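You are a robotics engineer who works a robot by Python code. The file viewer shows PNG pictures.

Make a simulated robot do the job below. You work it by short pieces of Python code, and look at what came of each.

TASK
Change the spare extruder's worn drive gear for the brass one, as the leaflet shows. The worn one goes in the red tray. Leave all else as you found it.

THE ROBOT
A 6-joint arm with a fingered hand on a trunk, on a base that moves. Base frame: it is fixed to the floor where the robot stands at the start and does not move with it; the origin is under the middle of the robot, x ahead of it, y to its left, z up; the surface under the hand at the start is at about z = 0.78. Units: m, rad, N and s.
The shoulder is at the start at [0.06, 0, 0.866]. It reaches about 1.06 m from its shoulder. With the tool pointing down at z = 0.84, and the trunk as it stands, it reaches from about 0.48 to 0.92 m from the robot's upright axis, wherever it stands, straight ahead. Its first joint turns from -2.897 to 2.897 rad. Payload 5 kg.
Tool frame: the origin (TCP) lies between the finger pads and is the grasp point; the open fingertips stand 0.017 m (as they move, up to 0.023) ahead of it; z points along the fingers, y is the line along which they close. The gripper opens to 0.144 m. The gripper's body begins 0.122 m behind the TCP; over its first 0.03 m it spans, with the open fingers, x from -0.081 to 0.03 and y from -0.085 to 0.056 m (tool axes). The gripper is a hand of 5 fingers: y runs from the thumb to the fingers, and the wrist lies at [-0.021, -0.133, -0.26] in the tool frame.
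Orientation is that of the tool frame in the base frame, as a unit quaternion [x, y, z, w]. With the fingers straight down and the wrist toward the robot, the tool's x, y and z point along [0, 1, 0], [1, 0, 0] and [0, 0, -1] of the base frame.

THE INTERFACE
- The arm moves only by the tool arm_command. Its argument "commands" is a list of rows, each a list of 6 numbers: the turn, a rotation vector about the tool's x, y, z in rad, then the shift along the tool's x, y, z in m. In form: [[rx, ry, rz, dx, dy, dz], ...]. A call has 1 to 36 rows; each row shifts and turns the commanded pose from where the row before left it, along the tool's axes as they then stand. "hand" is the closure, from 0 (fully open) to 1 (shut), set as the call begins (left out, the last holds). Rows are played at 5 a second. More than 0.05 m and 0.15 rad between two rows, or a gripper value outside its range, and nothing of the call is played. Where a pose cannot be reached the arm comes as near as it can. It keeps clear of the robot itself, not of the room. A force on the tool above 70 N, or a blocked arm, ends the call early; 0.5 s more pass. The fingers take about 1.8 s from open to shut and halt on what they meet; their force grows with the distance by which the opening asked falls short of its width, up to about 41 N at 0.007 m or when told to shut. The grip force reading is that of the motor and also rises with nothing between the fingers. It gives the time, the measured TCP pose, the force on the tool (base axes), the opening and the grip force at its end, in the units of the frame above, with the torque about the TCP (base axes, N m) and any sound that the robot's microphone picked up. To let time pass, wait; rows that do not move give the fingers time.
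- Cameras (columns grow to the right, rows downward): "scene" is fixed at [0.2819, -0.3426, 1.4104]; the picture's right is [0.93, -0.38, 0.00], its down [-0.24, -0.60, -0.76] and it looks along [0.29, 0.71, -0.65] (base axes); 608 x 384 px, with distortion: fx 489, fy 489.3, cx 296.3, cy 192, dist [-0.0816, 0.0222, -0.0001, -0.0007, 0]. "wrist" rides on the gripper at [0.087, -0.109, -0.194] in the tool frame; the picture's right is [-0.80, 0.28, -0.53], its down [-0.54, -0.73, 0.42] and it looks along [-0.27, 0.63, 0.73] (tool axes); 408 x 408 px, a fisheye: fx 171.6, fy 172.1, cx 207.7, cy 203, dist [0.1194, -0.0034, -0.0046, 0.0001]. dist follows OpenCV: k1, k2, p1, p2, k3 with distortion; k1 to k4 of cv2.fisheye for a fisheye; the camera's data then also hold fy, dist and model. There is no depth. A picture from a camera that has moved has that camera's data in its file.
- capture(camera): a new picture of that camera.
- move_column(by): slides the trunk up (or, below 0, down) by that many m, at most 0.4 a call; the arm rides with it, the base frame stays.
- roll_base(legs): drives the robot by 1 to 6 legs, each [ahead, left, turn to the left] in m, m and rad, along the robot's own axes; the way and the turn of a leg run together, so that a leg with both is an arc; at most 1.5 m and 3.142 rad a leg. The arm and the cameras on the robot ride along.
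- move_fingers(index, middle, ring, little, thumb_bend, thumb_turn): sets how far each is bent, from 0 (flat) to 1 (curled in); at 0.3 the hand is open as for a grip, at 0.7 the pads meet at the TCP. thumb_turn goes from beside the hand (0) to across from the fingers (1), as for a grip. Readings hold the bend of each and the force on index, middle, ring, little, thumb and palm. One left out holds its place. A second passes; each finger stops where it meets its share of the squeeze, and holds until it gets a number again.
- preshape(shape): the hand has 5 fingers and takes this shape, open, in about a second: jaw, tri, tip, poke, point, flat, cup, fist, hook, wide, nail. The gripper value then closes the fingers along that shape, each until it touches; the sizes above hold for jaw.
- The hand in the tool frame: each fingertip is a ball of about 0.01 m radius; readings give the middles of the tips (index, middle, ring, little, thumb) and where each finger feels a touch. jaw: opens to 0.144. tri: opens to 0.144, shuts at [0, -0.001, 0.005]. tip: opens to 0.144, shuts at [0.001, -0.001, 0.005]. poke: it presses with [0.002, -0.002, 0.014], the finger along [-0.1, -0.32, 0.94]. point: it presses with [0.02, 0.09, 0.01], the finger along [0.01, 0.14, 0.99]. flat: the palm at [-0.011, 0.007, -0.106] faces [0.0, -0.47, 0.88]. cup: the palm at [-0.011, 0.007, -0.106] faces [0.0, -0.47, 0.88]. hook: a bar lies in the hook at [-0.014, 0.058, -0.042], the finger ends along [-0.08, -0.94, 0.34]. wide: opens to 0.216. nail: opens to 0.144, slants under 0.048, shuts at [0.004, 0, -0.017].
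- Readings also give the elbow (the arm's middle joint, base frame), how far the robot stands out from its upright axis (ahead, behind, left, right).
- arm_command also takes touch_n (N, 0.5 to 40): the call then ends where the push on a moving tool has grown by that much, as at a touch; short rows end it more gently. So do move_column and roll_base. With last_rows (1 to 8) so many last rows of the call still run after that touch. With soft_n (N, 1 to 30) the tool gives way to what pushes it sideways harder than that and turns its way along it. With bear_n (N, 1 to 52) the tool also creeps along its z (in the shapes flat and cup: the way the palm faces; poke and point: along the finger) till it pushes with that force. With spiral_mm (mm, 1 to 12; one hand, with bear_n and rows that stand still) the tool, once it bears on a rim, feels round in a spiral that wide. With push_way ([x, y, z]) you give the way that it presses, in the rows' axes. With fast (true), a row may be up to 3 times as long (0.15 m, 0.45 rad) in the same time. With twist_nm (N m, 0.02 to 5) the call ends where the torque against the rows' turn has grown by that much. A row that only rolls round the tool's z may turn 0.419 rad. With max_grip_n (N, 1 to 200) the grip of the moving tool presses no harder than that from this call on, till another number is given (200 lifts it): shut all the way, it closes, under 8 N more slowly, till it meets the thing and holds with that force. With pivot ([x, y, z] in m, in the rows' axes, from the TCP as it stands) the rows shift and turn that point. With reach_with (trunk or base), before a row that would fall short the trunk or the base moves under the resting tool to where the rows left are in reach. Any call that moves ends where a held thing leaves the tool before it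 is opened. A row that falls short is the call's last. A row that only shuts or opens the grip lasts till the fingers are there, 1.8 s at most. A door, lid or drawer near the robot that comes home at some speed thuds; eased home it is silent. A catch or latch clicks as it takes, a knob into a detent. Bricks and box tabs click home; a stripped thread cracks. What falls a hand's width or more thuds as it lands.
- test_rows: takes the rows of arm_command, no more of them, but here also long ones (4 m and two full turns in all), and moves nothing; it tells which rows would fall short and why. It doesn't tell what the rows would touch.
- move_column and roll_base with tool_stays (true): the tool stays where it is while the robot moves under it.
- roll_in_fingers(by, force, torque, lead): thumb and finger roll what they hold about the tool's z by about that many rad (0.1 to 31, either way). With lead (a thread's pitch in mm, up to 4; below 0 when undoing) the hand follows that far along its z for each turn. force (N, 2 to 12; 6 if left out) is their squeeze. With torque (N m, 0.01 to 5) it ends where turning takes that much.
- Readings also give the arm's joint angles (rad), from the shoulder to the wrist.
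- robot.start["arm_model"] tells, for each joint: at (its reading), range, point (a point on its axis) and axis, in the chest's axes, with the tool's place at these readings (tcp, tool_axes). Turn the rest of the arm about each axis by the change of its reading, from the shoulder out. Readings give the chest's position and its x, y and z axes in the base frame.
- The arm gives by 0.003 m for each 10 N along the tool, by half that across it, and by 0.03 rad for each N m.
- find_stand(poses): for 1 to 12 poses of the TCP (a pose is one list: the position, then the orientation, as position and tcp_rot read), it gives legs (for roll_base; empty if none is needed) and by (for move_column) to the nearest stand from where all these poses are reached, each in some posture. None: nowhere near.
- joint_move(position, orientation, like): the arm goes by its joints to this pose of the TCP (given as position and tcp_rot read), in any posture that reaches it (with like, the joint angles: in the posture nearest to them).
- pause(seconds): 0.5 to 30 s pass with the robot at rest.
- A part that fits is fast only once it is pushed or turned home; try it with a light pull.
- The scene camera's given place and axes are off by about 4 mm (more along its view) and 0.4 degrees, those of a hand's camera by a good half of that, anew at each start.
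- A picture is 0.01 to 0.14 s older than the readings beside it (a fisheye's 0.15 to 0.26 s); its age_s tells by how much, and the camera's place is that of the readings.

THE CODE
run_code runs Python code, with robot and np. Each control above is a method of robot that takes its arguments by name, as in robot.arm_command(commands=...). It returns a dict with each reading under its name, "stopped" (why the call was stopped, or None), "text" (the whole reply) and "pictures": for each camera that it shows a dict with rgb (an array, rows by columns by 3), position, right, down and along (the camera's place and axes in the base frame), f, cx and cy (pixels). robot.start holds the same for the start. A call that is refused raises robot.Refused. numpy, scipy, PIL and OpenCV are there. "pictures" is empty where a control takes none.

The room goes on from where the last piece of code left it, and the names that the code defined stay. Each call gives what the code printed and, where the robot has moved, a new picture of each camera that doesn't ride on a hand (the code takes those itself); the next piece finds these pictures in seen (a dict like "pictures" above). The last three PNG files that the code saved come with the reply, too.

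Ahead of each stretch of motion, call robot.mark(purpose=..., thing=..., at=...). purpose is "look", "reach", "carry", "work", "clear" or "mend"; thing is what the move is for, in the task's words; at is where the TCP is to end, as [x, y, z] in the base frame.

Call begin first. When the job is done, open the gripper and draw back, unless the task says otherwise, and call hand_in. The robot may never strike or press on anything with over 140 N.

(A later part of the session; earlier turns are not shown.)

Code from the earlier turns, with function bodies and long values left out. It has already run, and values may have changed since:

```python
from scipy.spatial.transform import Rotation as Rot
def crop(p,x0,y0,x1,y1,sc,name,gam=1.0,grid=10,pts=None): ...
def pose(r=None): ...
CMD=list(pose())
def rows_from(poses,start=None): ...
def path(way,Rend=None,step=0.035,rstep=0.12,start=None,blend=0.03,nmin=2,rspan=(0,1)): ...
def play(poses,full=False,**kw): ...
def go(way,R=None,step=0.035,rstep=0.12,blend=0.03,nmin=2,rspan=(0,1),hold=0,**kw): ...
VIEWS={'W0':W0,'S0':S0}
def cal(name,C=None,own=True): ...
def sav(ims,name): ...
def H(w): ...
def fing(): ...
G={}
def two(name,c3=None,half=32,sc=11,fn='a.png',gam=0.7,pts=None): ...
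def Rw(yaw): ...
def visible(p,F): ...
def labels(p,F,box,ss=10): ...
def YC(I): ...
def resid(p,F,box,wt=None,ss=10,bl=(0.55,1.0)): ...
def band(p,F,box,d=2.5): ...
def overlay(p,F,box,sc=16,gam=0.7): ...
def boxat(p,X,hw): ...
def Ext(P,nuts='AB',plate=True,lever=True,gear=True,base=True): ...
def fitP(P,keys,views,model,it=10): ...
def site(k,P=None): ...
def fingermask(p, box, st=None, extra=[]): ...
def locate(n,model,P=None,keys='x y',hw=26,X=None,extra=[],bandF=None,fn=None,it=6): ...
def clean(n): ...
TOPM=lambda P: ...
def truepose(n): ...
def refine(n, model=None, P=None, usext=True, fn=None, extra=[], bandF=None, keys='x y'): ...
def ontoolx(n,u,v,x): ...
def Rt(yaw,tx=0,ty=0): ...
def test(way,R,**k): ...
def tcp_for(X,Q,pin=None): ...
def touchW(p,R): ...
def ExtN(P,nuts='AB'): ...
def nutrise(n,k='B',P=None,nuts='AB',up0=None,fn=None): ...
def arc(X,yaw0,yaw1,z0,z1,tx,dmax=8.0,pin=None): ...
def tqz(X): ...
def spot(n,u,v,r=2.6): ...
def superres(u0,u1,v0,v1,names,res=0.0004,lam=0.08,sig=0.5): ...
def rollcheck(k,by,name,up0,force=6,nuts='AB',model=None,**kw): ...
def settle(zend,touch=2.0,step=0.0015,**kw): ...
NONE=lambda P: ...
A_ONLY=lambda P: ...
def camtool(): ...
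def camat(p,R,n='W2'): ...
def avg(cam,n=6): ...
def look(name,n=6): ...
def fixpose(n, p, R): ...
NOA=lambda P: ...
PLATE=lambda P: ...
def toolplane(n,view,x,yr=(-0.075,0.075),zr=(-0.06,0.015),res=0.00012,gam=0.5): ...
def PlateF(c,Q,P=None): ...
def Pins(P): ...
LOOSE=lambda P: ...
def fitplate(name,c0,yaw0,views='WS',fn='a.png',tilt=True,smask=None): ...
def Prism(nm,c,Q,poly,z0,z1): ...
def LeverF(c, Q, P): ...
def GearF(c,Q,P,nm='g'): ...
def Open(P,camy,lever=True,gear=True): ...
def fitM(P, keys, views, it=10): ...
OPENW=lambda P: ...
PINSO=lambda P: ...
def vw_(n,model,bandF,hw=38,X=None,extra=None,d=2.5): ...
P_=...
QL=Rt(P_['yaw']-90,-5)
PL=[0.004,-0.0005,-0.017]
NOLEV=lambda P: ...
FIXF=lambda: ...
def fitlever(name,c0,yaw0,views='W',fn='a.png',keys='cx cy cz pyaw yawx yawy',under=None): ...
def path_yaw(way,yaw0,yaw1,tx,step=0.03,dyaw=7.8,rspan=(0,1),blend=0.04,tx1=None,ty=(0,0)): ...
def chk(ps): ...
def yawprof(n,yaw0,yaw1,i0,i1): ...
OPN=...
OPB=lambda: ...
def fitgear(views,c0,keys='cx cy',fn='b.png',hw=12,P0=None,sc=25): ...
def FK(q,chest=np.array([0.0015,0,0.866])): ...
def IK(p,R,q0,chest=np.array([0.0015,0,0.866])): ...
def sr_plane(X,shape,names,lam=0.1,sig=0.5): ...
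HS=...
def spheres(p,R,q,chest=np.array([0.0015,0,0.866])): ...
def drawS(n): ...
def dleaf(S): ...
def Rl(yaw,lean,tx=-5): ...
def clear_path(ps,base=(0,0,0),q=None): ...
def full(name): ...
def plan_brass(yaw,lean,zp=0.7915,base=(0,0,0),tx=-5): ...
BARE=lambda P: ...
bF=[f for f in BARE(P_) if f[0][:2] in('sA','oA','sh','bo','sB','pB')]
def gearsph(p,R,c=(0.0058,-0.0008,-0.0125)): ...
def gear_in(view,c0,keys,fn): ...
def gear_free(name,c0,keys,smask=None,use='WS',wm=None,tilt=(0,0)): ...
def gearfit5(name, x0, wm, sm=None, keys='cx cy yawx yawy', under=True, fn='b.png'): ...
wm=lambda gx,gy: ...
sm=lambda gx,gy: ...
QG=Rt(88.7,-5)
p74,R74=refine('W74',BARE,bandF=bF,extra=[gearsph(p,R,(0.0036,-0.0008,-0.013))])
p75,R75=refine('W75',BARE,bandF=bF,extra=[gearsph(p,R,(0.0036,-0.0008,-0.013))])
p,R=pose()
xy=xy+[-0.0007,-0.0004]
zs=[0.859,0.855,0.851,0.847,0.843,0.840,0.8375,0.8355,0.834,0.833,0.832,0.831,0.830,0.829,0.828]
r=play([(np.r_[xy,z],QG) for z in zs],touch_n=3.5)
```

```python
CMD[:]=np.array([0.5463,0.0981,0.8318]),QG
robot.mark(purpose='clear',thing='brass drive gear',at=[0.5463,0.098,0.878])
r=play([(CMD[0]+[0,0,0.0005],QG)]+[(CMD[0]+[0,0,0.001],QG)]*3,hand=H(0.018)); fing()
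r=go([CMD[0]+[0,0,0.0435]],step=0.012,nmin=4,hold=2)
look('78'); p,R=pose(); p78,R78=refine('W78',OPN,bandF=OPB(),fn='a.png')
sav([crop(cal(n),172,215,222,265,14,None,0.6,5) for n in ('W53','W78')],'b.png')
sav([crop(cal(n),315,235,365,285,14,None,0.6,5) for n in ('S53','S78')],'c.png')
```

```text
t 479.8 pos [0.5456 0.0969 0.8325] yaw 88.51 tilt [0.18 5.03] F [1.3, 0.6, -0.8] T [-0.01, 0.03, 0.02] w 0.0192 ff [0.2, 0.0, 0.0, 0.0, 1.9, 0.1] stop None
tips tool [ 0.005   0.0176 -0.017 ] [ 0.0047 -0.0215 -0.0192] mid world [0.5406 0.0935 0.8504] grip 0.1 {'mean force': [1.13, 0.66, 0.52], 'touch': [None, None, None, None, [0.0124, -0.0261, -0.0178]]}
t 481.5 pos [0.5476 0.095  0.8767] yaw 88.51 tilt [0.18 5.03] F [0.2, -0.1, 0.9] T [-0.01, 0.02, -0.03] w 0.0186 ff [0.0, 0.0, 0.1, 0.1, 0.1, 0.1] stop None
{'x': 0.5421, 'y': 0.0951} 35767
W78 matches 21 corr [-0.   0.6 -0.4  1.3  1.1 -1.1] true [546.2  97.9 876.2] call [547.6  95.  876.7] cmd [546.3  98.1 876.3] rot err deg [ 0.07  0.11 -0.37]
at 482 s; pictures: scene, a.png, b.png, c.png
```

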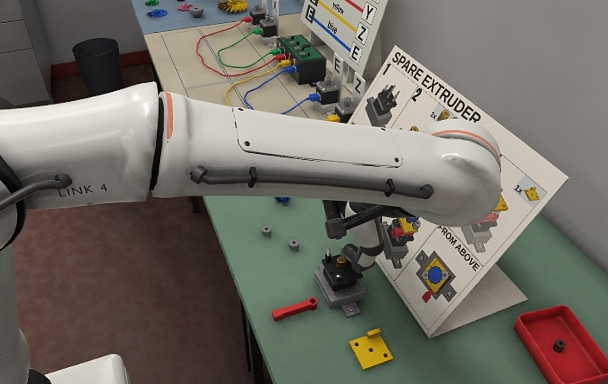

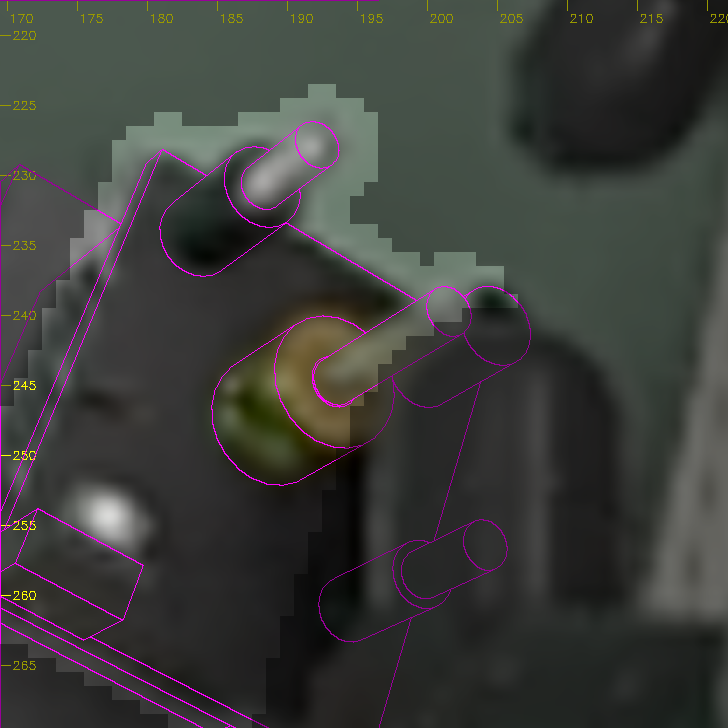

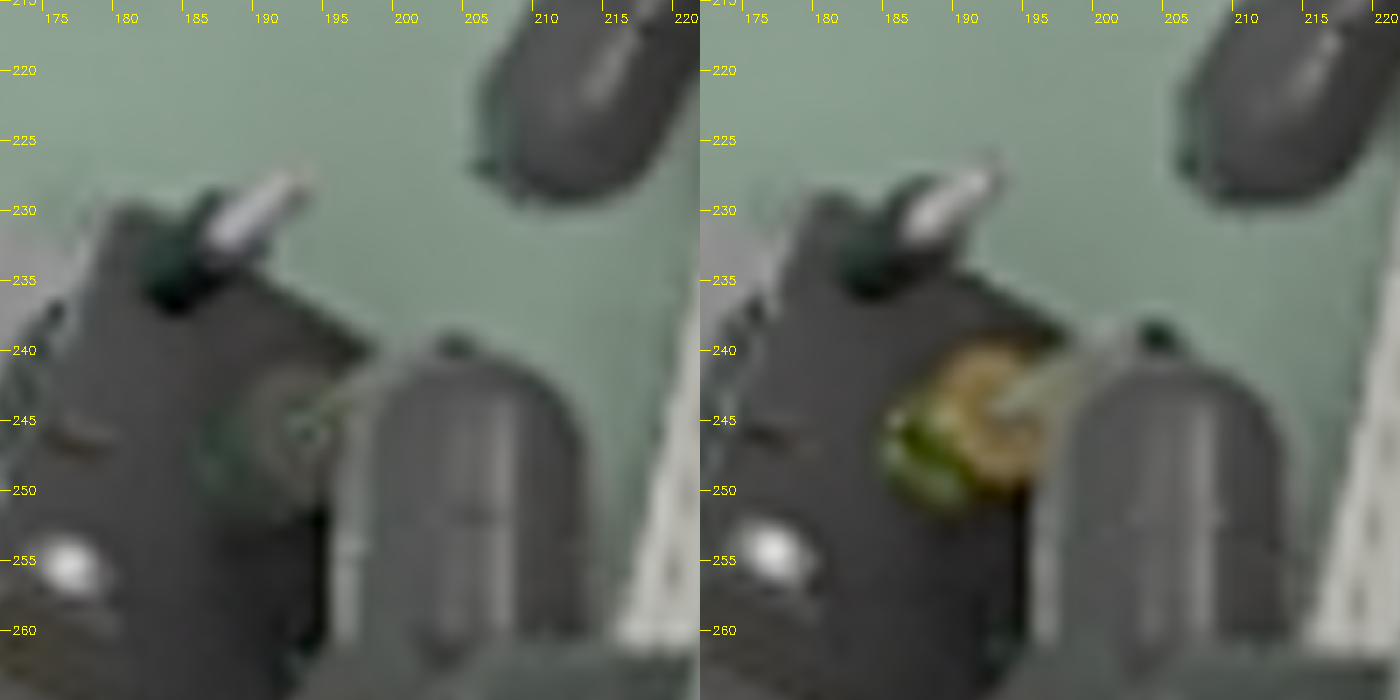

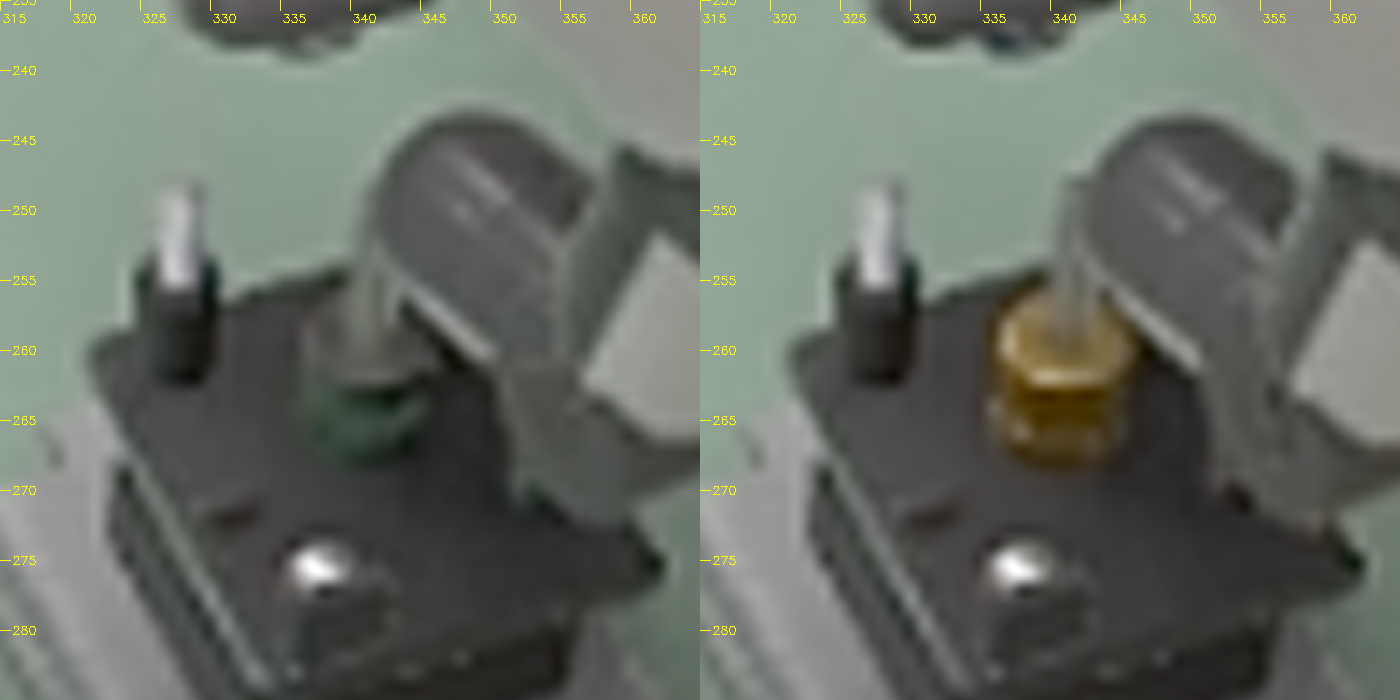

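```python
CMD[:]=p78.copy(),QG
print(np.round(QL,3),PL)
for n in ('W46','W47','W48','W49','W50','W51','W52'):
    v=VIEWS[n]; print(n,truepose(n)[0].round(4),v['state']['width'],v['state'].get('touch'),v['state']['fingertips'][0],v['state']['fingertips'][4])
tL=G['leverpark']['p'].copy()
yl=np.degrees(np.arctan2(QL[1,1],QL[0,1])); print(yl)
ps=path_yaw([[0.535,0.085,0.895],[0.515,0.075,0.895],[0.455,0.079,0.87],tL+[0,0,0.03]],88.7,yl,-5,rspan=(0,0.72),blend=0.03)
chk(ps); clear_path(ps)
for p,R in ps:
    S=np.array([np.r_[p+R@h[:3],h[3]] for h in HS]); 
    lo=np.array([0.512,0.06,0.78]);hi=np.array([0.572,0.122,0.876]); d=np.linalg.norm(np.maximum(0,np.maximum(lo-S[:,:3],S[:,:3]-hi)),axis=1)-S[:,3]
    print(p.round(3),round(np.degrees(np.arctan2(R[1,1],R[0,1]))),(d.min()*1000).round())
```

```text
[[ 1.    -0.022 -0.002]
 [-0.022 -0.996 -0.087]
 [ 0.     0.087 -0.996]] [0.004, -0.0005, -0.017]
W46 [0.5023 0.0783 0.8783] 0.0502 None [0.002, 0.0361, -0.0135] [0.0011, -0.0366, -0.0161]
W47 [0.5047 0.0788 0.831 ] 0.0168 None [0.0038, 0.0173, -0.0156] [0.0031, -0.0201, -0.0178]
W48 [0.5047 0.0787 0.8311] 0.01 [[0.0031, 0.0063, -0.0174], None, None, None, [0.0033, -0.007, -0.0181]] [0.0038, 0.0142, -0.0159] [0.0038, -0.0161, -0.0199]
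W49 [0.5042 0.0786 0.8366] 0.01 [[0.004, 0.0076, -0.0173], None, None, None, [0.0034, -0.0073, -0.0171]] [0.0038, 0.0142, -0.0159] [0.0038, -0.0161, -0.0199]
W50 [0.505  0.0784 0.8671] 0.01 [[0.0031, 0.0075, -0.017], None, None, None, [0.0031, -0.0069, -0.0174]] [0.0038, 0.0142, -0.0159] [0.0038, -0.0161, -0.0199]
W51 [0.4363 0.0801 0.774 ] 0.01 [[0.0041, 0.0073, -0.0171], None, None, None, [0.0029, -0.0069, -0.0173]] [0.0038, 0.0142, -0.0159] [0.0038, -0.0161, -0.0199]
W52 [0.4364 0.0801 0.7742] 0.0177 [None, None, None, None, [0.002, -0.0221, -0.008]] [0.0035, 0.0181, -0.017] [0.0025, -0.0205, -0.0188]
-91.28906970267494
37 rows, max 0.133 0.006 every row is in reach

leaflet clearance 80 mm, max x 0.631, ik err 0.0000, last elbow 2.05
[0.546 0.098 0.877] 87 5.0
[0.546 0.097 0.877] 84 6.0
[0.545 0.096 0.879] 78 7.0
[0.543 0.095 0.881] 70 9.0
[0.542 0.093 0.883] 62 11.0
[0.54  0.091 0.886] 55 14.0
[0.538 0.089 0.889] 47 17.0
[0.534 0.086 0.892] 39 22.0
[0.53  0.083 0.894] 32 25.0
[0.525 0.08  0.895] 24 26.0
[0.519 0.078 0.894] 16 26.0
[0.514 0.077 0.893] 9 25.0
[0.508 0.077 0.891] 1 23.0
[0.502 0.076 0.889] -6 21.0
[0.496 0.076 0.887] -14 19.0
[0.49  0.077 0.885] -22 18.0
[0.484 0.077 0.882] -29 19.0
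[0.479 0.077 0.88 ] -37 20.0
[0.473 0.078 0.877] -45 20.0
[0.468 0.078 0.873] -52 22.0
[0.464 0.078 0.869] -60 25.0
[0.459 0.079 0.865] -68 30.0
[0.455 0.079 0.86 ] -75 36.0
[0.452 0.079 0.855] -83 43.0
[0.45  0.079 0.849] -88 46.0
[0.448 0.079 0.843] -91 46.0
[0.446 0.08  0.837] -91 47.0
[0.444 0.08  0.832] -91 49.0
[0.443 0.08  0.827] -91 50.0
[0.441 0.08  0.822] -91 52.0
[0.44  0.08  0.817] -91 53.0
[0.439 0.08  0.813] -91 54.0
[0.438 0.08  0.81 ] -91 54.0
[0.437 0.08  0.807] -91 54.0
[0.437 0.08  0.806] -91 54.0
[0.436 0.08  0.804] -91 55.0
[0.436 0.08  0.804] -91 55.0
at 482 s; pictures: scene
```

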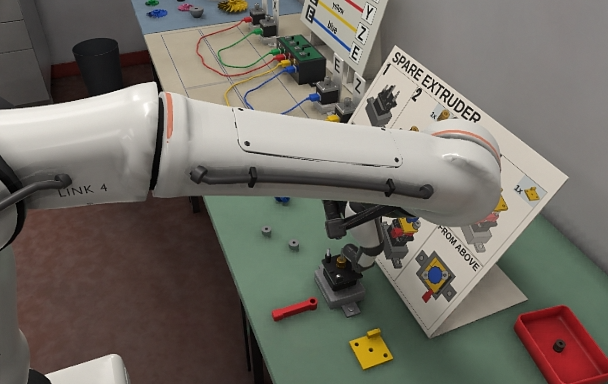

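```python
ps=path_yaw([[0.538,0.088,0.897],[0.515,0.075,0.897],[0.455,0.079,0.87],tL+[0,0,0.024]],88.7,yl,-5,rspan=(0.0,0.82),blend=0.03)
ps+=[ps[-1]]*2; chk(ps)
robot.mark(purpose='reach',thing='red lever',at=tL.round(4).tolist())
r=play(ps,hand=H(0.0175))
look('79'); p79,R79=refine('W79',OPN,bandF=OPB())
PLv=fitlever('79',[0.4891,0.0802,0.7925],-2,'W',fn='a.png',keys='cx cy pyaw')
PLs=fitlever('79',[0.4891,0.0802,0.7925],-2,'S',fn='b.png',keys='cx cy pyaw')
```

```text
35 rows, max 0.131 0.007 would fall short: row 14, 15, 16, 17, 18, 19, 20, 21, 22, 23, 24, 25 (row 14: the arm would meet the robot's body; short by 0.007 m and 0.14 rad; another posture of the arm reaches the last pose; with reach_with the robot looks for a place from which the rows are in reach)

t 485.6 pos [0.498  0.0759 0.8883] yaw 3.24 tilt [5.01 0.3 ] F [0.6, -0.4, -0.3] T [0.0, 0.01, -0.02] w 0.0189 ff [0.1, 0.0, 0.0, 0.0, 0.0, 0.1] stop None
{'x': 0.5417, 'y': 0.0961} 43485
W79 matches 94 corr [ 0.2 -0.3  2.3  0.   0.4  2.9] true [498.4  75.2 890.5] call [498.   75.9 888.3] cmd [436.3  80.1 798. ] rot err deg [ 4.000e-02 -1.000e-02  9.454e+01]
{'cx': 0.4901, 'cy': 0.0796, 'pyaw': -1.2067} 14213
{'cx': 0.49, 'cy': 0.0821, 'pyaw': -0.6443} 23914
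at 486 s; pictures: scene, a.png, b.png
```

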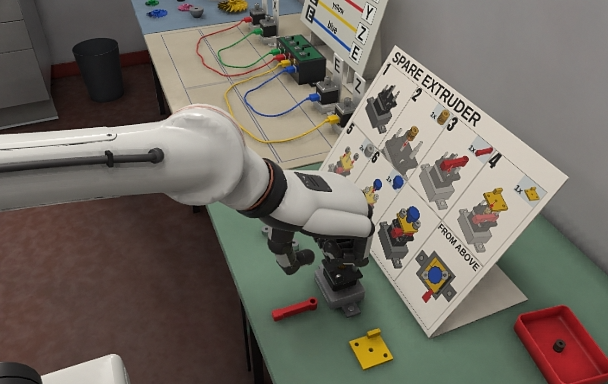

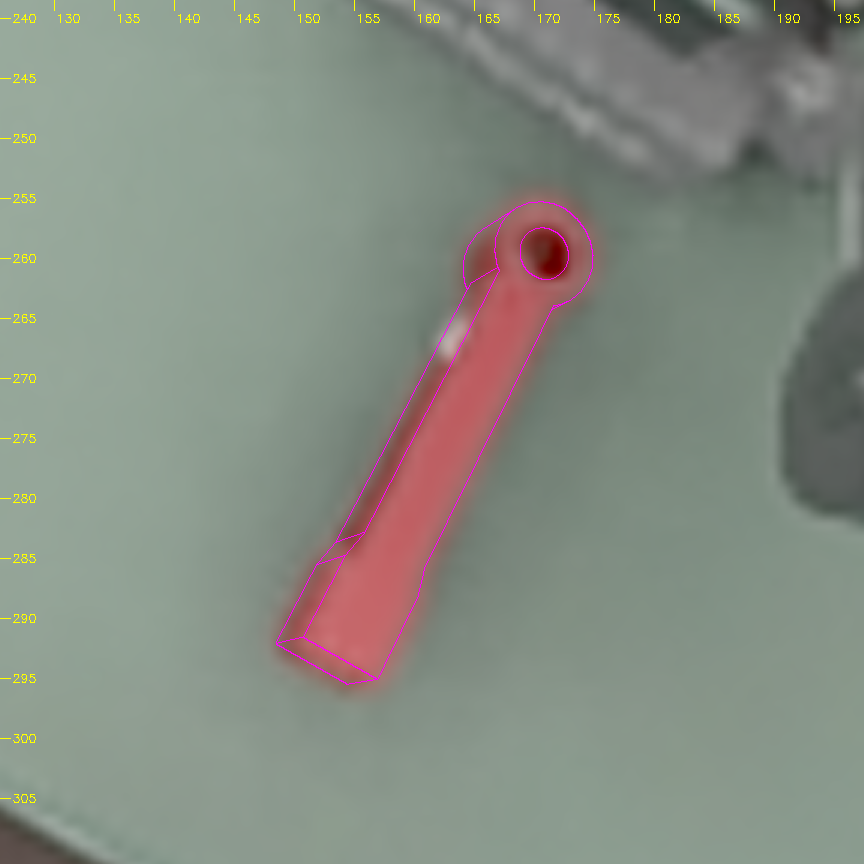

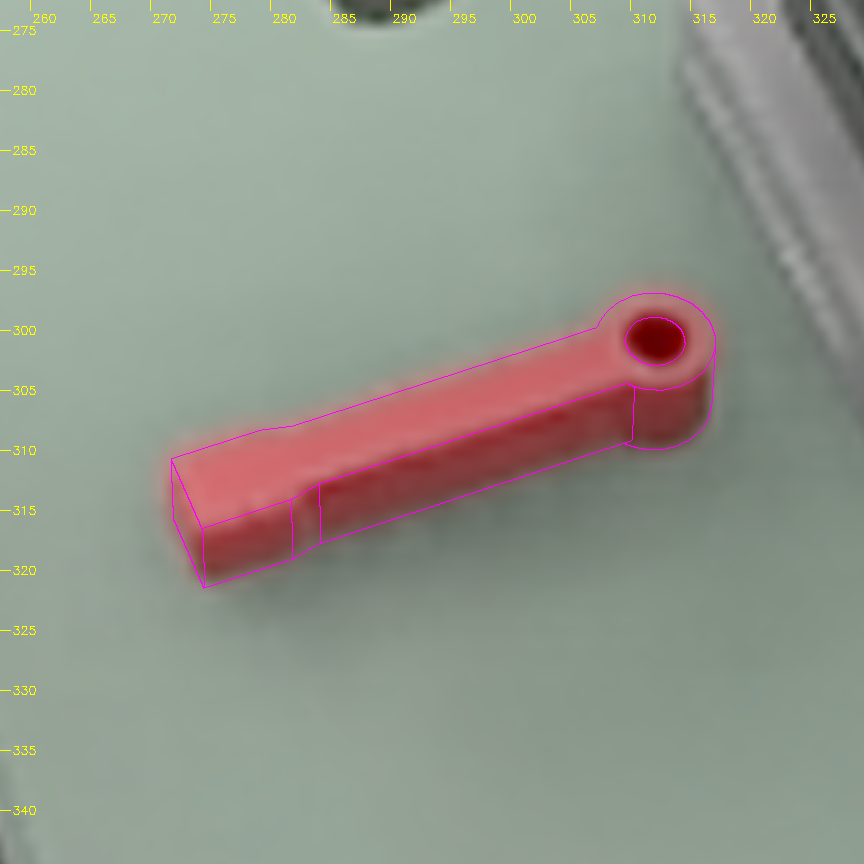

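```python
print(r['text'][:700])
def ok(ps):
    rows=np.array(rows_from(ps)); tx=robot.test_rows(commands=rows.tolist())['text'].split('fingertips at')[0][:300]
    good=('every row is in reach' in tx) and len(ps)<=36 and np.linalg.norm(rows[:,:3],axis=1).max()<=0.15 and np.linalg.norm(rows[:,3:],axis=1).max()<=0.05
    print(len(ps),'rows',tx.strip()); return good
pm,Rm_=pose(r); y0=np.degrees(np.arctan2(R79[1,1],R79[0,1])); print(y0, np.degrees(Rot.from_matrix(R79@Rt(y0,-5).T).as_rotvec()))
CMD[:]=p79.copy(),Rt(y0,-5)
ps=path_yaw([[0.497,0.077,0.888],[0.46,0.079,0.865],tL+[0,0,0.024]],y0,yl,-5,rspan=(0.0,0.62),blend=0.03)
ps+=[ps[-1]]*2; print(ok(ps))
for p,R in ps:
    S=np.array([np.r_[p+R@h[:3],h[3]] for h in HS]); 
    lo=np.array([0.512,0.06,0.78]);hi=np.array([0.572,0.122,0.876]); d=np.linalg.norm(np.maximum(0,np.maximum(lo-S[:,:3],S[:,:3]-hi)),axis=1)-S[:,3]
    print(p.round(3),round(np.degrees(np.arctan2(R[1,1],R[0,1]))),(d.min()*1000).round())
```

```text
time_s: 485.6
position: [0.498, 0.0759, 0.8883]
tcp_rot: [0.686, 0.726, 0.032, 0.03]
contact_force: [0.6, -0.4, -0.3]
torque: [0.0, 0.01, -0.02]
width: 0.0189
finger_force: 0.0
shape: nail
bend: [0.72, 0.93, 0.95, 0.96, 0.5, 1.0]
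finger forces: [0.1, 0.0, 0.0, 0.0, 0.0, 0.1]
fingertips: [[0.0036, 0.0201, -0.016], [-0.0117, -0.0047, -0.0671], [-0.036, -0.0099, -0.0795], [-0.0511, -0.0126, -0.0875], [0.0026, -0.0211, -0.0177]]
joint angles: [-0.157, -0.452, 0.0, 2.276, -0.3, 0.684, 0.002]
elbow: [-0.0571, -0.0163, 1.1996]
out of reach, approached as far as the arm can: row 14 (row 14: the arm would meet the robot's body; short by 0.007 m and 0.14 rad)
joints allow a turn about the tool's z of:
3.2456587043681226 [0.02883844 0.01808777 0.00260428]
25 rows every row is in reach
True
[0.498 0.076 0.89 ] 1 22.0
[0.497 0.076 0.889] -6 21.0
[0.494 0.077 0.887] -13 19.0
[0.491 0.077 0.884] -21 18.0
[0.486 0.078 0.881] -28 17.0
[0.481 0.078 0.878] -35 18.0
[0.476 0.078 0.875] -43 17.0
[0.471 0.078 0.87 ] -50 18.0
[0.466 0.079 0.866] -58 20.0
[0.462 0.079 0.861] -65 25.0
[0.458 0.079 0.855] -73 31.0
[0.455 0.079 0.849] -80 38.0
[0.453 0.079 0.843] -88 43.0
[0.45  0.079 0.837] -91 43.0
[0.448 0.08  0.831] -91 45.0
[0.446 0.08  0.825] -91 47.0
[0.444 0.08  0.818] -91 50.0
[0.442 0.08  0.813] -91 52.0
[0.44  0.08  0.808] -91 52.0
[0.438 0.08  0.804] -91 53.0
[0.437 0.08  0.801] -91 53.0
[0.437 0.08  0.799] -91 54.0
[0.436 0.08  0.798] -91 54.0
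[0.436 0.08  0.798] -91 54.0
[0.436 0.08  0.798] -91 54.0
at 486 s; pictures: scene
```

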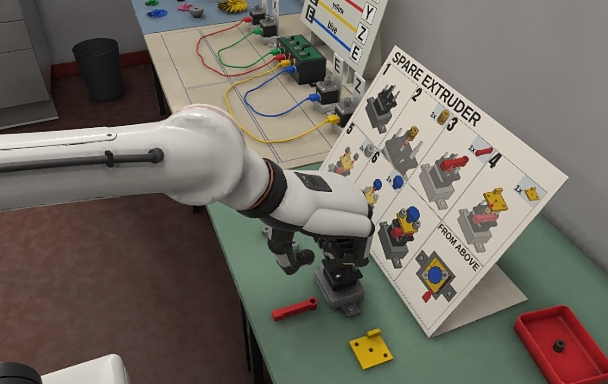

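```python
ps=path_yaw([[0.501,0.078,0.886],[0.465,0.079,0.863],tL+[0,0,0.024]],y0,yl,-5,rspan=(0.0,0.62),blend=0.03)
ps+=[ps[-1]]*2
if ok(ps):
    r=play(ps); look('80'); p80,R80=refine('W80',OPN,bandF=OPB())
    PLv=fitlever('80',[0.4895,0.0805,0.7925],-1.2,'W',fn='a.png',keys='cx cy pyaw'); full('80')
```

```text
25 rows every row is in reach
t 490.6 pos [0.4363 0.0816 0.7967] yaw -91.49 tilt [-0.07 -5.15] F [-0.2, -0.8, 0.2] T [0.0, 0.02, 0.01] w 0.0189 ff [0.1, 0.0, 0.1, 0.0, 0.0, 0.0] stop None
frame diffs [0.73, 0.5, 0.5, 0.87, 1.51, 0.63, 0.37]
{'x': 0.5427, 'y': 0.0965} 95609
W80 matches 16 corr [-0.8 -1.   0.6  1.8  2.4  1.5] true [436.7  79.5 796.9] call [436.3  81.6 796.7] cmd [436.3  80.1 798. ] rot err deg [-0.17  0.05 -0.07]
{'cx': 0.489, 'cy': 0.0789, 'pyaw': -2.2294} 35120
at 491 s; pictures: scene, a.png, a.png, b.png
```

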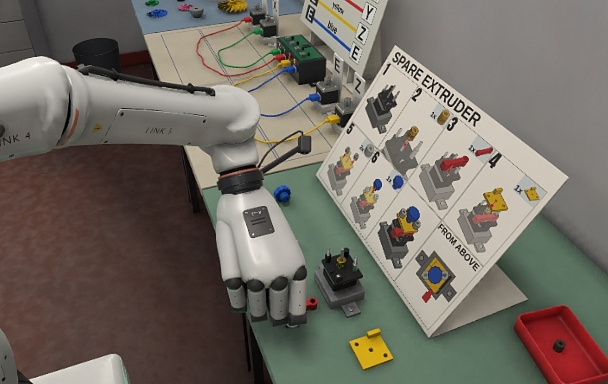

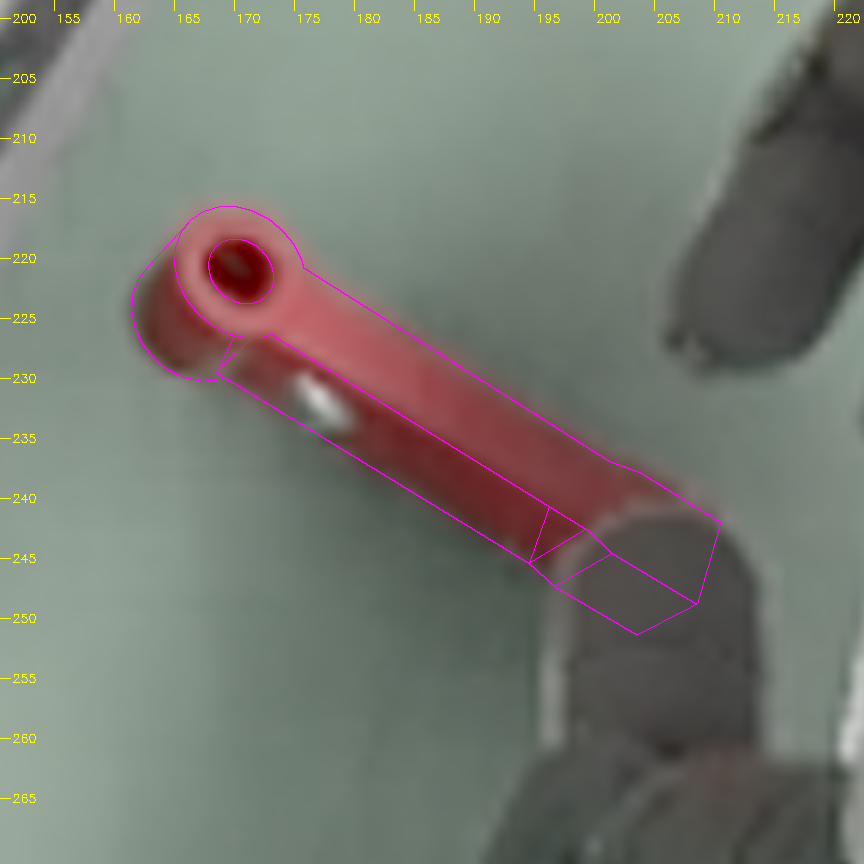

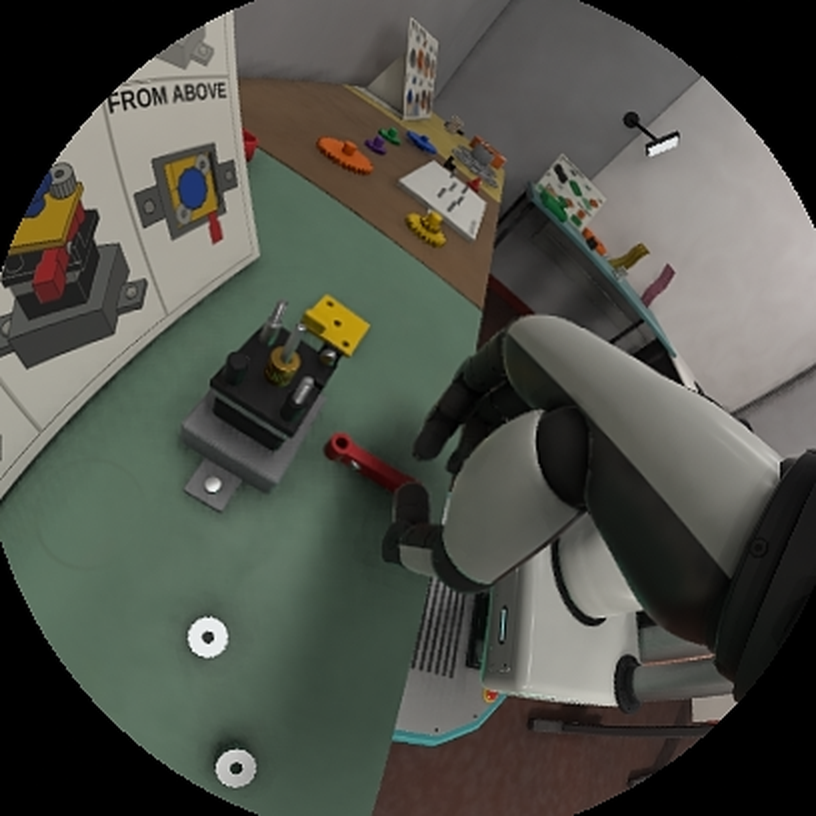

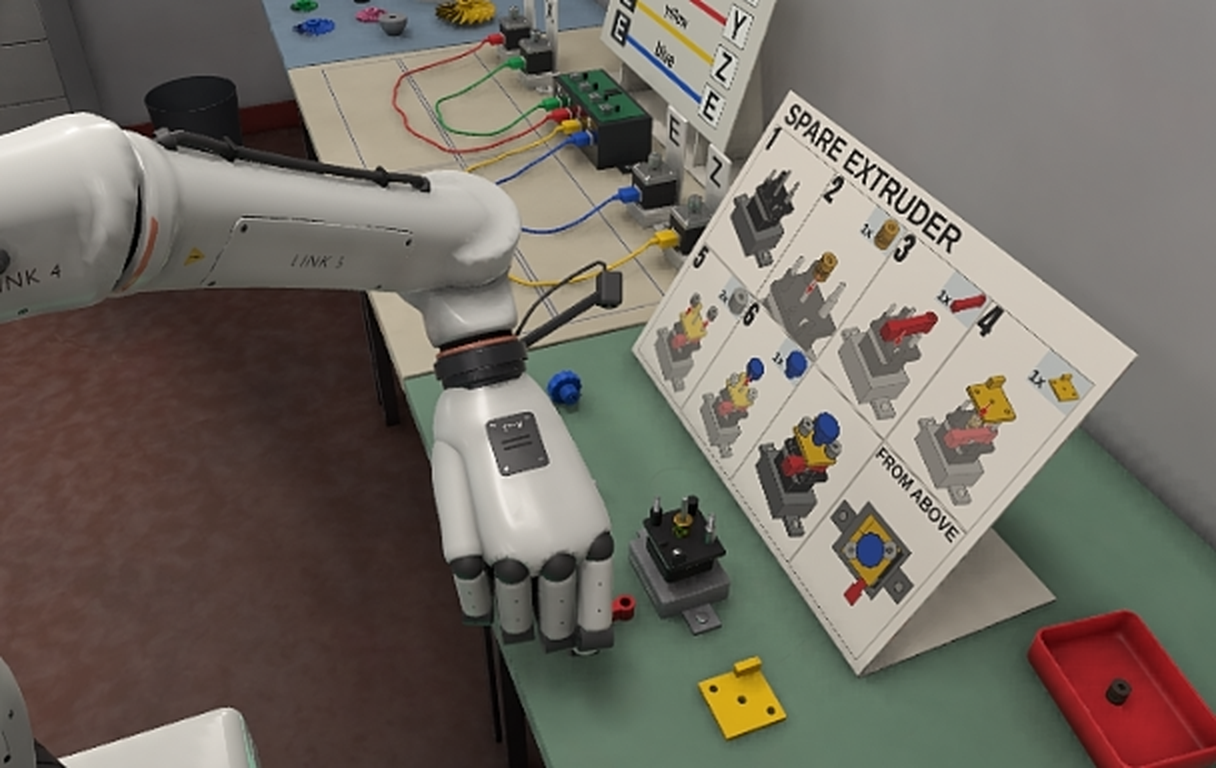

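```python
CMD[:]=p80.copy(),QL
xy=np.array([0.4361,0.0793])
go([np.r_[xy,0.779]],step=0.008,nmin=3)
r=settle(0.7725,touch=1.5,step=0.0015); fing()
z=CMD[0][2]
r=play([(np.r_[xy,0.7738],QL)]*4,hand=1.0,max_grip_n=12); fing()
look('81'); p81,R81=refine('W81',OPN,bandF=OPB())
PLv=fitlever('81',[0.489,0.079,0.7925],-2,'W',fn='a.png',keys='cx cy pyaw')
print('hub in tool',R81.T@(np.array([PLv['cx'],PLv['cy'],PLv['cz']])-p81))
sav([crop(cal(n),160,195,225,260,11,None,0.6,5) for n in ('W51','W81')],'b.png')
```

```text
t 491.7 pos [0.4357 0.0809 0.7786] yaw -91.49 tilt [-0.18 -5.15] F [0.0, -0.3, -0.5] T [-0.04, 0.03, -0.01] w 0.0189 ff [0.0, 0.1, 0.0, 0.0, 0.0, 0.0] stop None
t 493.1 pos [0.4358 0.0801 0.7761] yaw -91.49 tilt [-0.07 -5.15] F [0.6, -0.3, 1.0] T [0.03, 0.02, -0.01] w 0.0187 ff [0.0, 0.0, 0.0, 0.1, 1.1, 0.1] stop stopped in row 5: the force on the tool changed by as much as was asked; the commanded pose now lies on the row's line, as far along as the tool got
tips tool [ 0.0036  0.0201 -0.016 ] [ 0.0026 -0.0211 -0.0177] mid world [0.4389 0.082  0.7928] grip 0.0 {'touch': [None, None, None, None, [0.0028, -0.0221, -0.0053]]}
t 494.4 pos [0.4359 0.0802 0.7736] yaw -91.49 tilt [-0.07 -5.15] F [0.7, 1.6, 2.6] T [0.0, -0.01, -0.04] w 0.0105 ff [8.7, 0.0, 0.1, 0.1, 10.9, 0.0] stop None
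tips tool [ 0.0049  0.0141 -0.0172] [ 0.0021 -0.0174 -0.0187] mid world [0.4395 0.0834 0.7913] grip 12.4 {'mean force': [-0.13, 0.56, 2.62], 'touch': [[0.0039, 0.0063, -0.0164], None, None, None, [0.0021, -0.0103, -0.0144]]}
frame diffs [1.3, 0.59, 0.48, 0.74, 1.42, 0.94, 1.2]
{'x': 0.5422, 'y': 0.0963} 123199
W81 matches 14 corr [-0.8 -1.2  0.3  1.6  3.1 -0.5] true [435.2  79.9 774.4] call [435.9  80.2 773.6] cmd [436.1  79.3 773.8] rot err deg [-0.04  0.01 -0.14]
{'cx': 0.4888, 'cy': 0.0824, 'pyaw': 1.1862} 53377
hub in tool [ 0.05351453 -0.00223164 -0.01836106]
at 494 s; pictures: scene, a.png, b.png
```

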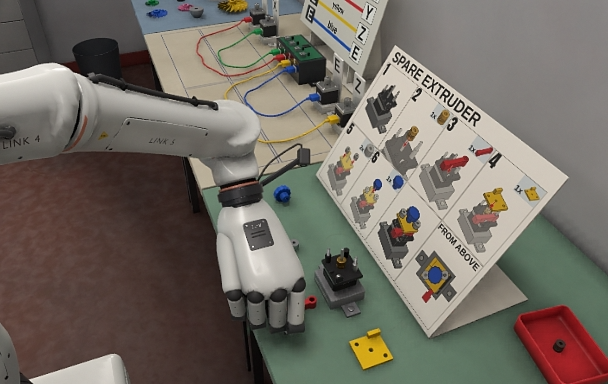

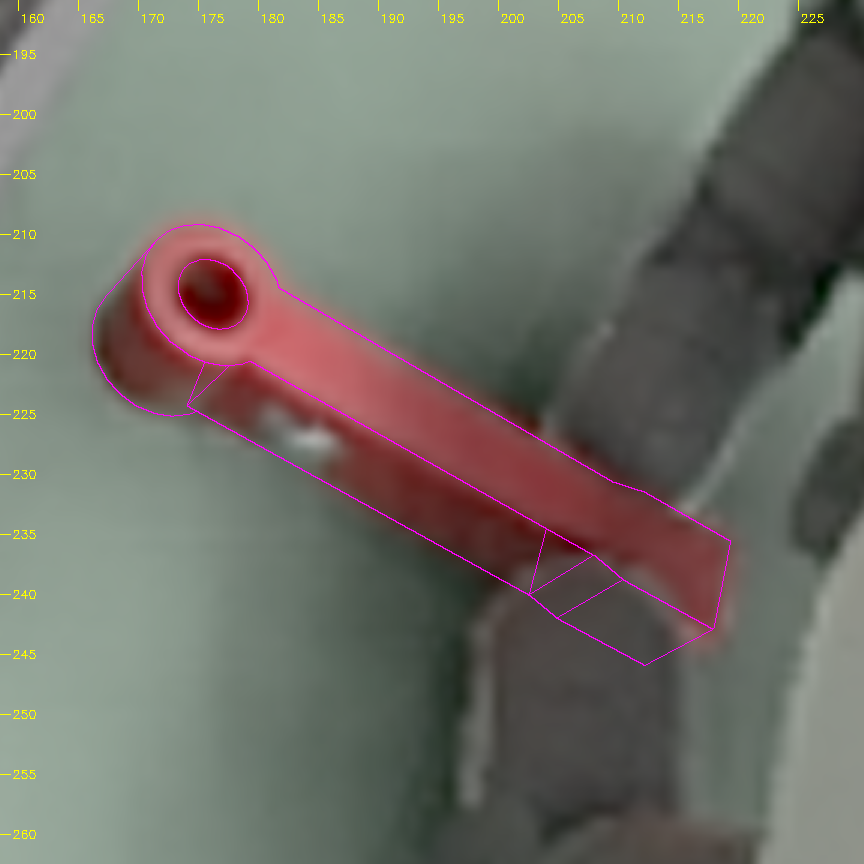

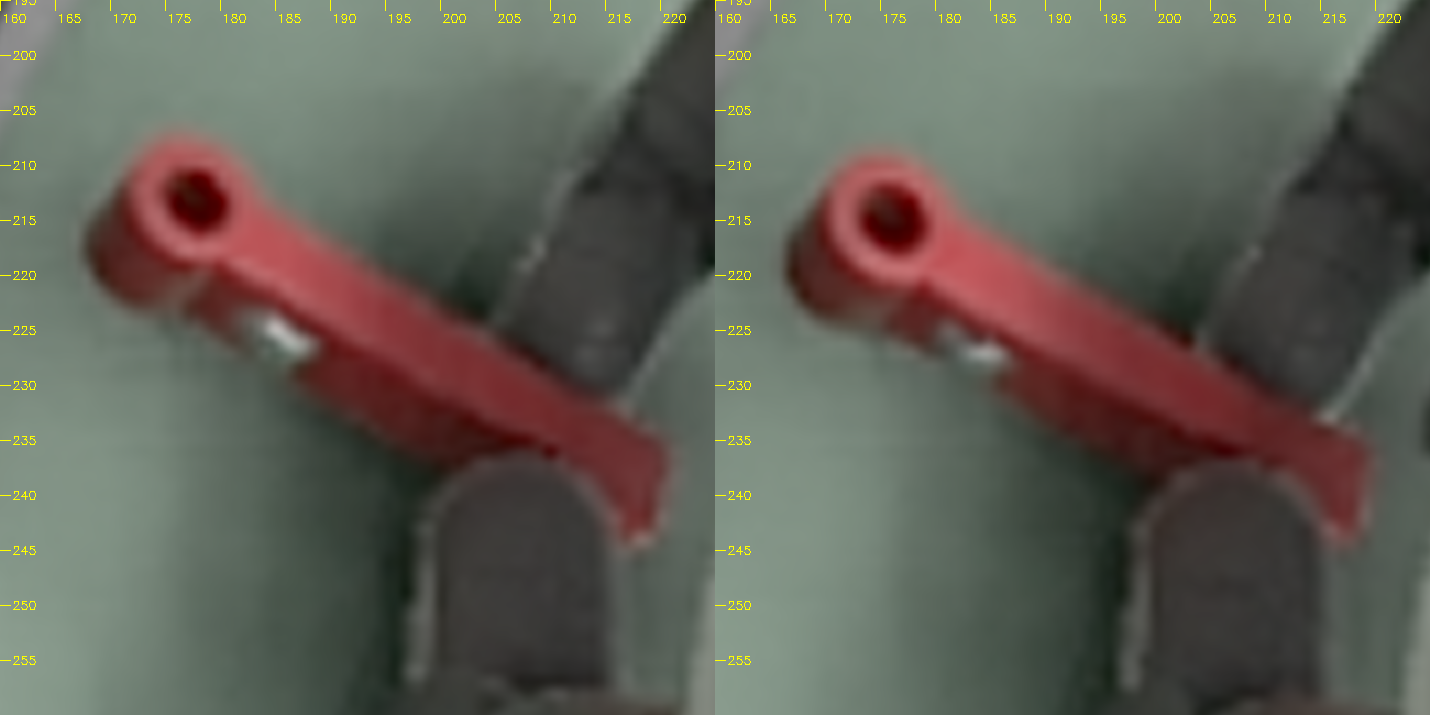

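```python
CMD[:]=np.array([0.4356,0.0796,0.7738]),QL
robot.mark(purpose='carry',thing='red lever',at=[0.5047,0.0785,0.832])
ps=path([[0.4356,0.0793,0.80],[0.442,0.078,0.870],[0.5045,0.0772,0.868]],QL,step=0.016,blend=0.035); ps+=[ps[-1]]*2
print([p.round(3).tolist() for p,R in ps])
if ok(ps):
    r=play(ps); fing(); look('82'); p82,R82=refine('W82',OPN,bandF=[f for f in OPN(P_) if f[0][:2] in('sA','oA','oC','gs')])
    sav([crop(cal(n),155,195,230,270,9,None,0.6,5) for n in ('W50','W82')],'b.png')
    sav([crop(cal(n),300,225,375,300,9,None,0.6,5) for n in ('S50','S82')],'c.png')
```

```text
[[0.436, 0.08, 0.776], [0.436, 0.079, 0.784], [0.436, 0.079, 0.796], [0.437, 0.079, 0.81], [0.438, 0.079, 0.825], [0.439, 0.079, 0.84], [0.444, 0.078, 0.854], [0.454, 0.078, 0.864], [0.468, 0.078, 0.868], [0.482, 0.077, 0.869], [0.494, 0.077, 0.868], [0.502, 0.077, 0.868], [0.504, 0.077, 0.868], [0.504, 0.077, 0.868], [0.504, 0.077, 0.868]]
15 rows every row is in reach
t 497.5 pos [0.505  0.0781 0.8663] yaw -91.49 tilt [-0.18 -5.15] F [0.6, 0.6, 0.3] T [-0.02, -0.01, 0.01] w 0.01 ff [8.8, 0.1, 0.0, 0.0, 9.0, 0.1] stop None
tips tool [ 0.0041  0.0144 -0.0162] [ 0.003  -0.0155 -0.019 ] mid world [0.5086 0.0801 0.8838] grip 12.0 {'mean force': [0.22, 0.14, -0.49], 'touch': [[0.0039, 0.0065, -0.0153], None, None, None, [0.0016, -0.0077, -0.016]]}
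frame diffs [0.54, 0.49, 0.35, 0.6, 0.58, 0.82, 0.5]
{'x': 0.5431, 'y': 0.0964} 14430
W82 matches 43 corr [ 0.1 -1.7  1.5 -0.6  3.6  1.1] true [504.7  76.3 867.6] call [505.   78.1 866.3] cmd [504.5  77.2 868. ] rot err deg [-0.15  0.15 -0.18]
at 498 s; pictures: scene, b.png, c.png
```

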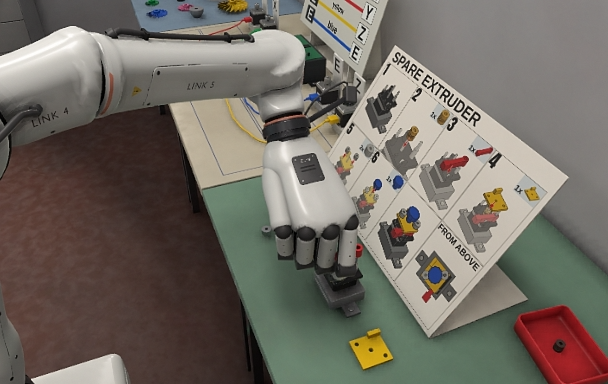

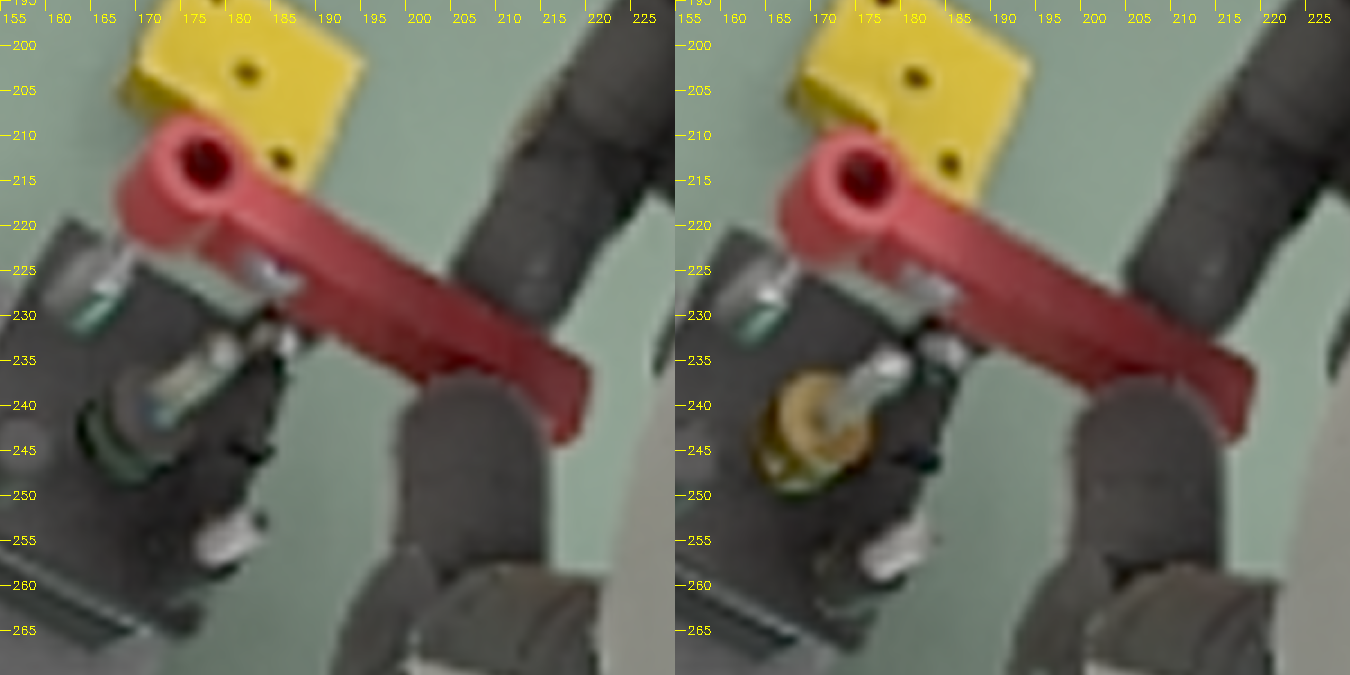

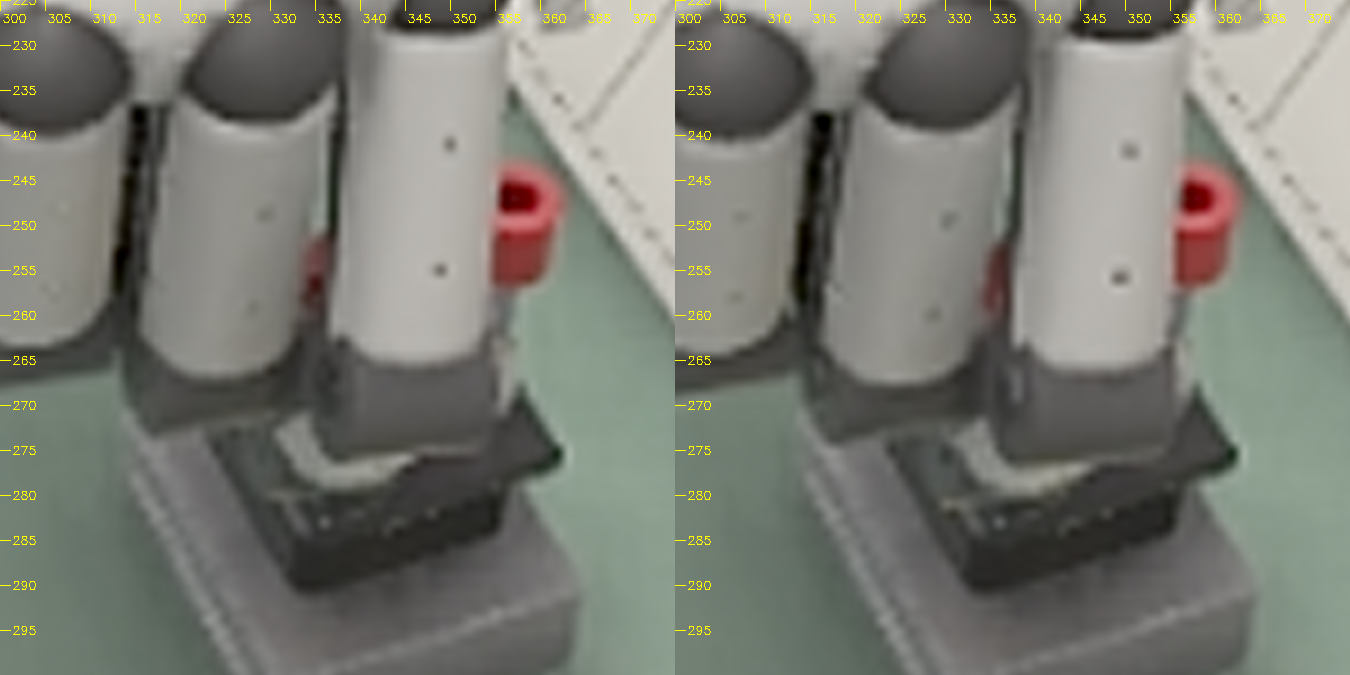

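```python
def leverfit2(name,c0,yaw0=-1.3,keys='cx cy cz pyaw yawx yawy',smin=355.8,fn='a.png',under=None,tilt=(0,0)):
    P=dict(P_); P.update(cx=c0[0],cy=c0[1],cz=c0[2],pyaw=yaw0,yawx=tilt[0],yawy=tilt[1])
    RR=lambda P:Rot.from_euler('xy',[P['yawx'],P['yawy']],degrees=True).as_matrix()@Rw(P['pyaw'])
    lev=lambda P:LeverF(np.array([P['cx'],P['cy'],P['cz']]),RR(P),P)
    def redres(c,b,F):
        I=c['rgb'][b[1]:b[3],b[0]:b[2]]; return I
    mod=lambda P:(under or [])+lev(P)
    vs=[vw_('W'+name,mod,lev(P),36,np.array(c0)+Rw(yaw0)@[-.03,0,-.005],d=3.0),vw_('S'+name,mod,lev(P),14,np.array(c0)-[0,0,.005],extra=lambda gx,gy:gx>smin,d=3.0)]
    P=fitM(P,keys.split(),vs,14)
    sav([overlay(c,mod(P),b,sc,.5)[:840,:840] for (c,b,w,m),sc in zip(vs,(12,30))],fn); return P
p50,R50=refine('W50',OPN,bandF=[f for f in OPN(P_) if f[0][:2] in('sA','oA','oC','gs')])
L50=leverfit2('50',[0.558,0.0797,0.8875],fn='a.png')
L82=leverfit2('82',[0.558,0.0797,0.8865],fn='b.png')
print(site('B'))
```

```text
{'x': 0.5433, 'y': 0.0959} 12986
W50 matches 44 corr [ 1.1 -1.2  1.4 -0.4  2.6  0.8] true [505.   78.5 867.1] call [504.3  79.7 867.5] cmd [504.5  77.2 868. ] rot err deg [-0.15 -0.03 -0.14]
{'cx': 0.5585, 'cy': 0.0802, 'cz': 0.8887, 'pyaw': -1.532, 'yawx': -1.2692, 'yawy': 0.1285} 121858
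{'cx': 0.5592, 'cy': 0.0807, 'cz': 0.888, 'pyaw': 1.1592, 'yawx': -2.8276, 'yawy': -0.1028} 114539
[0.55776474 0.07983403 0.85852311]
at 498 s; pictures: a.png, b.png
```

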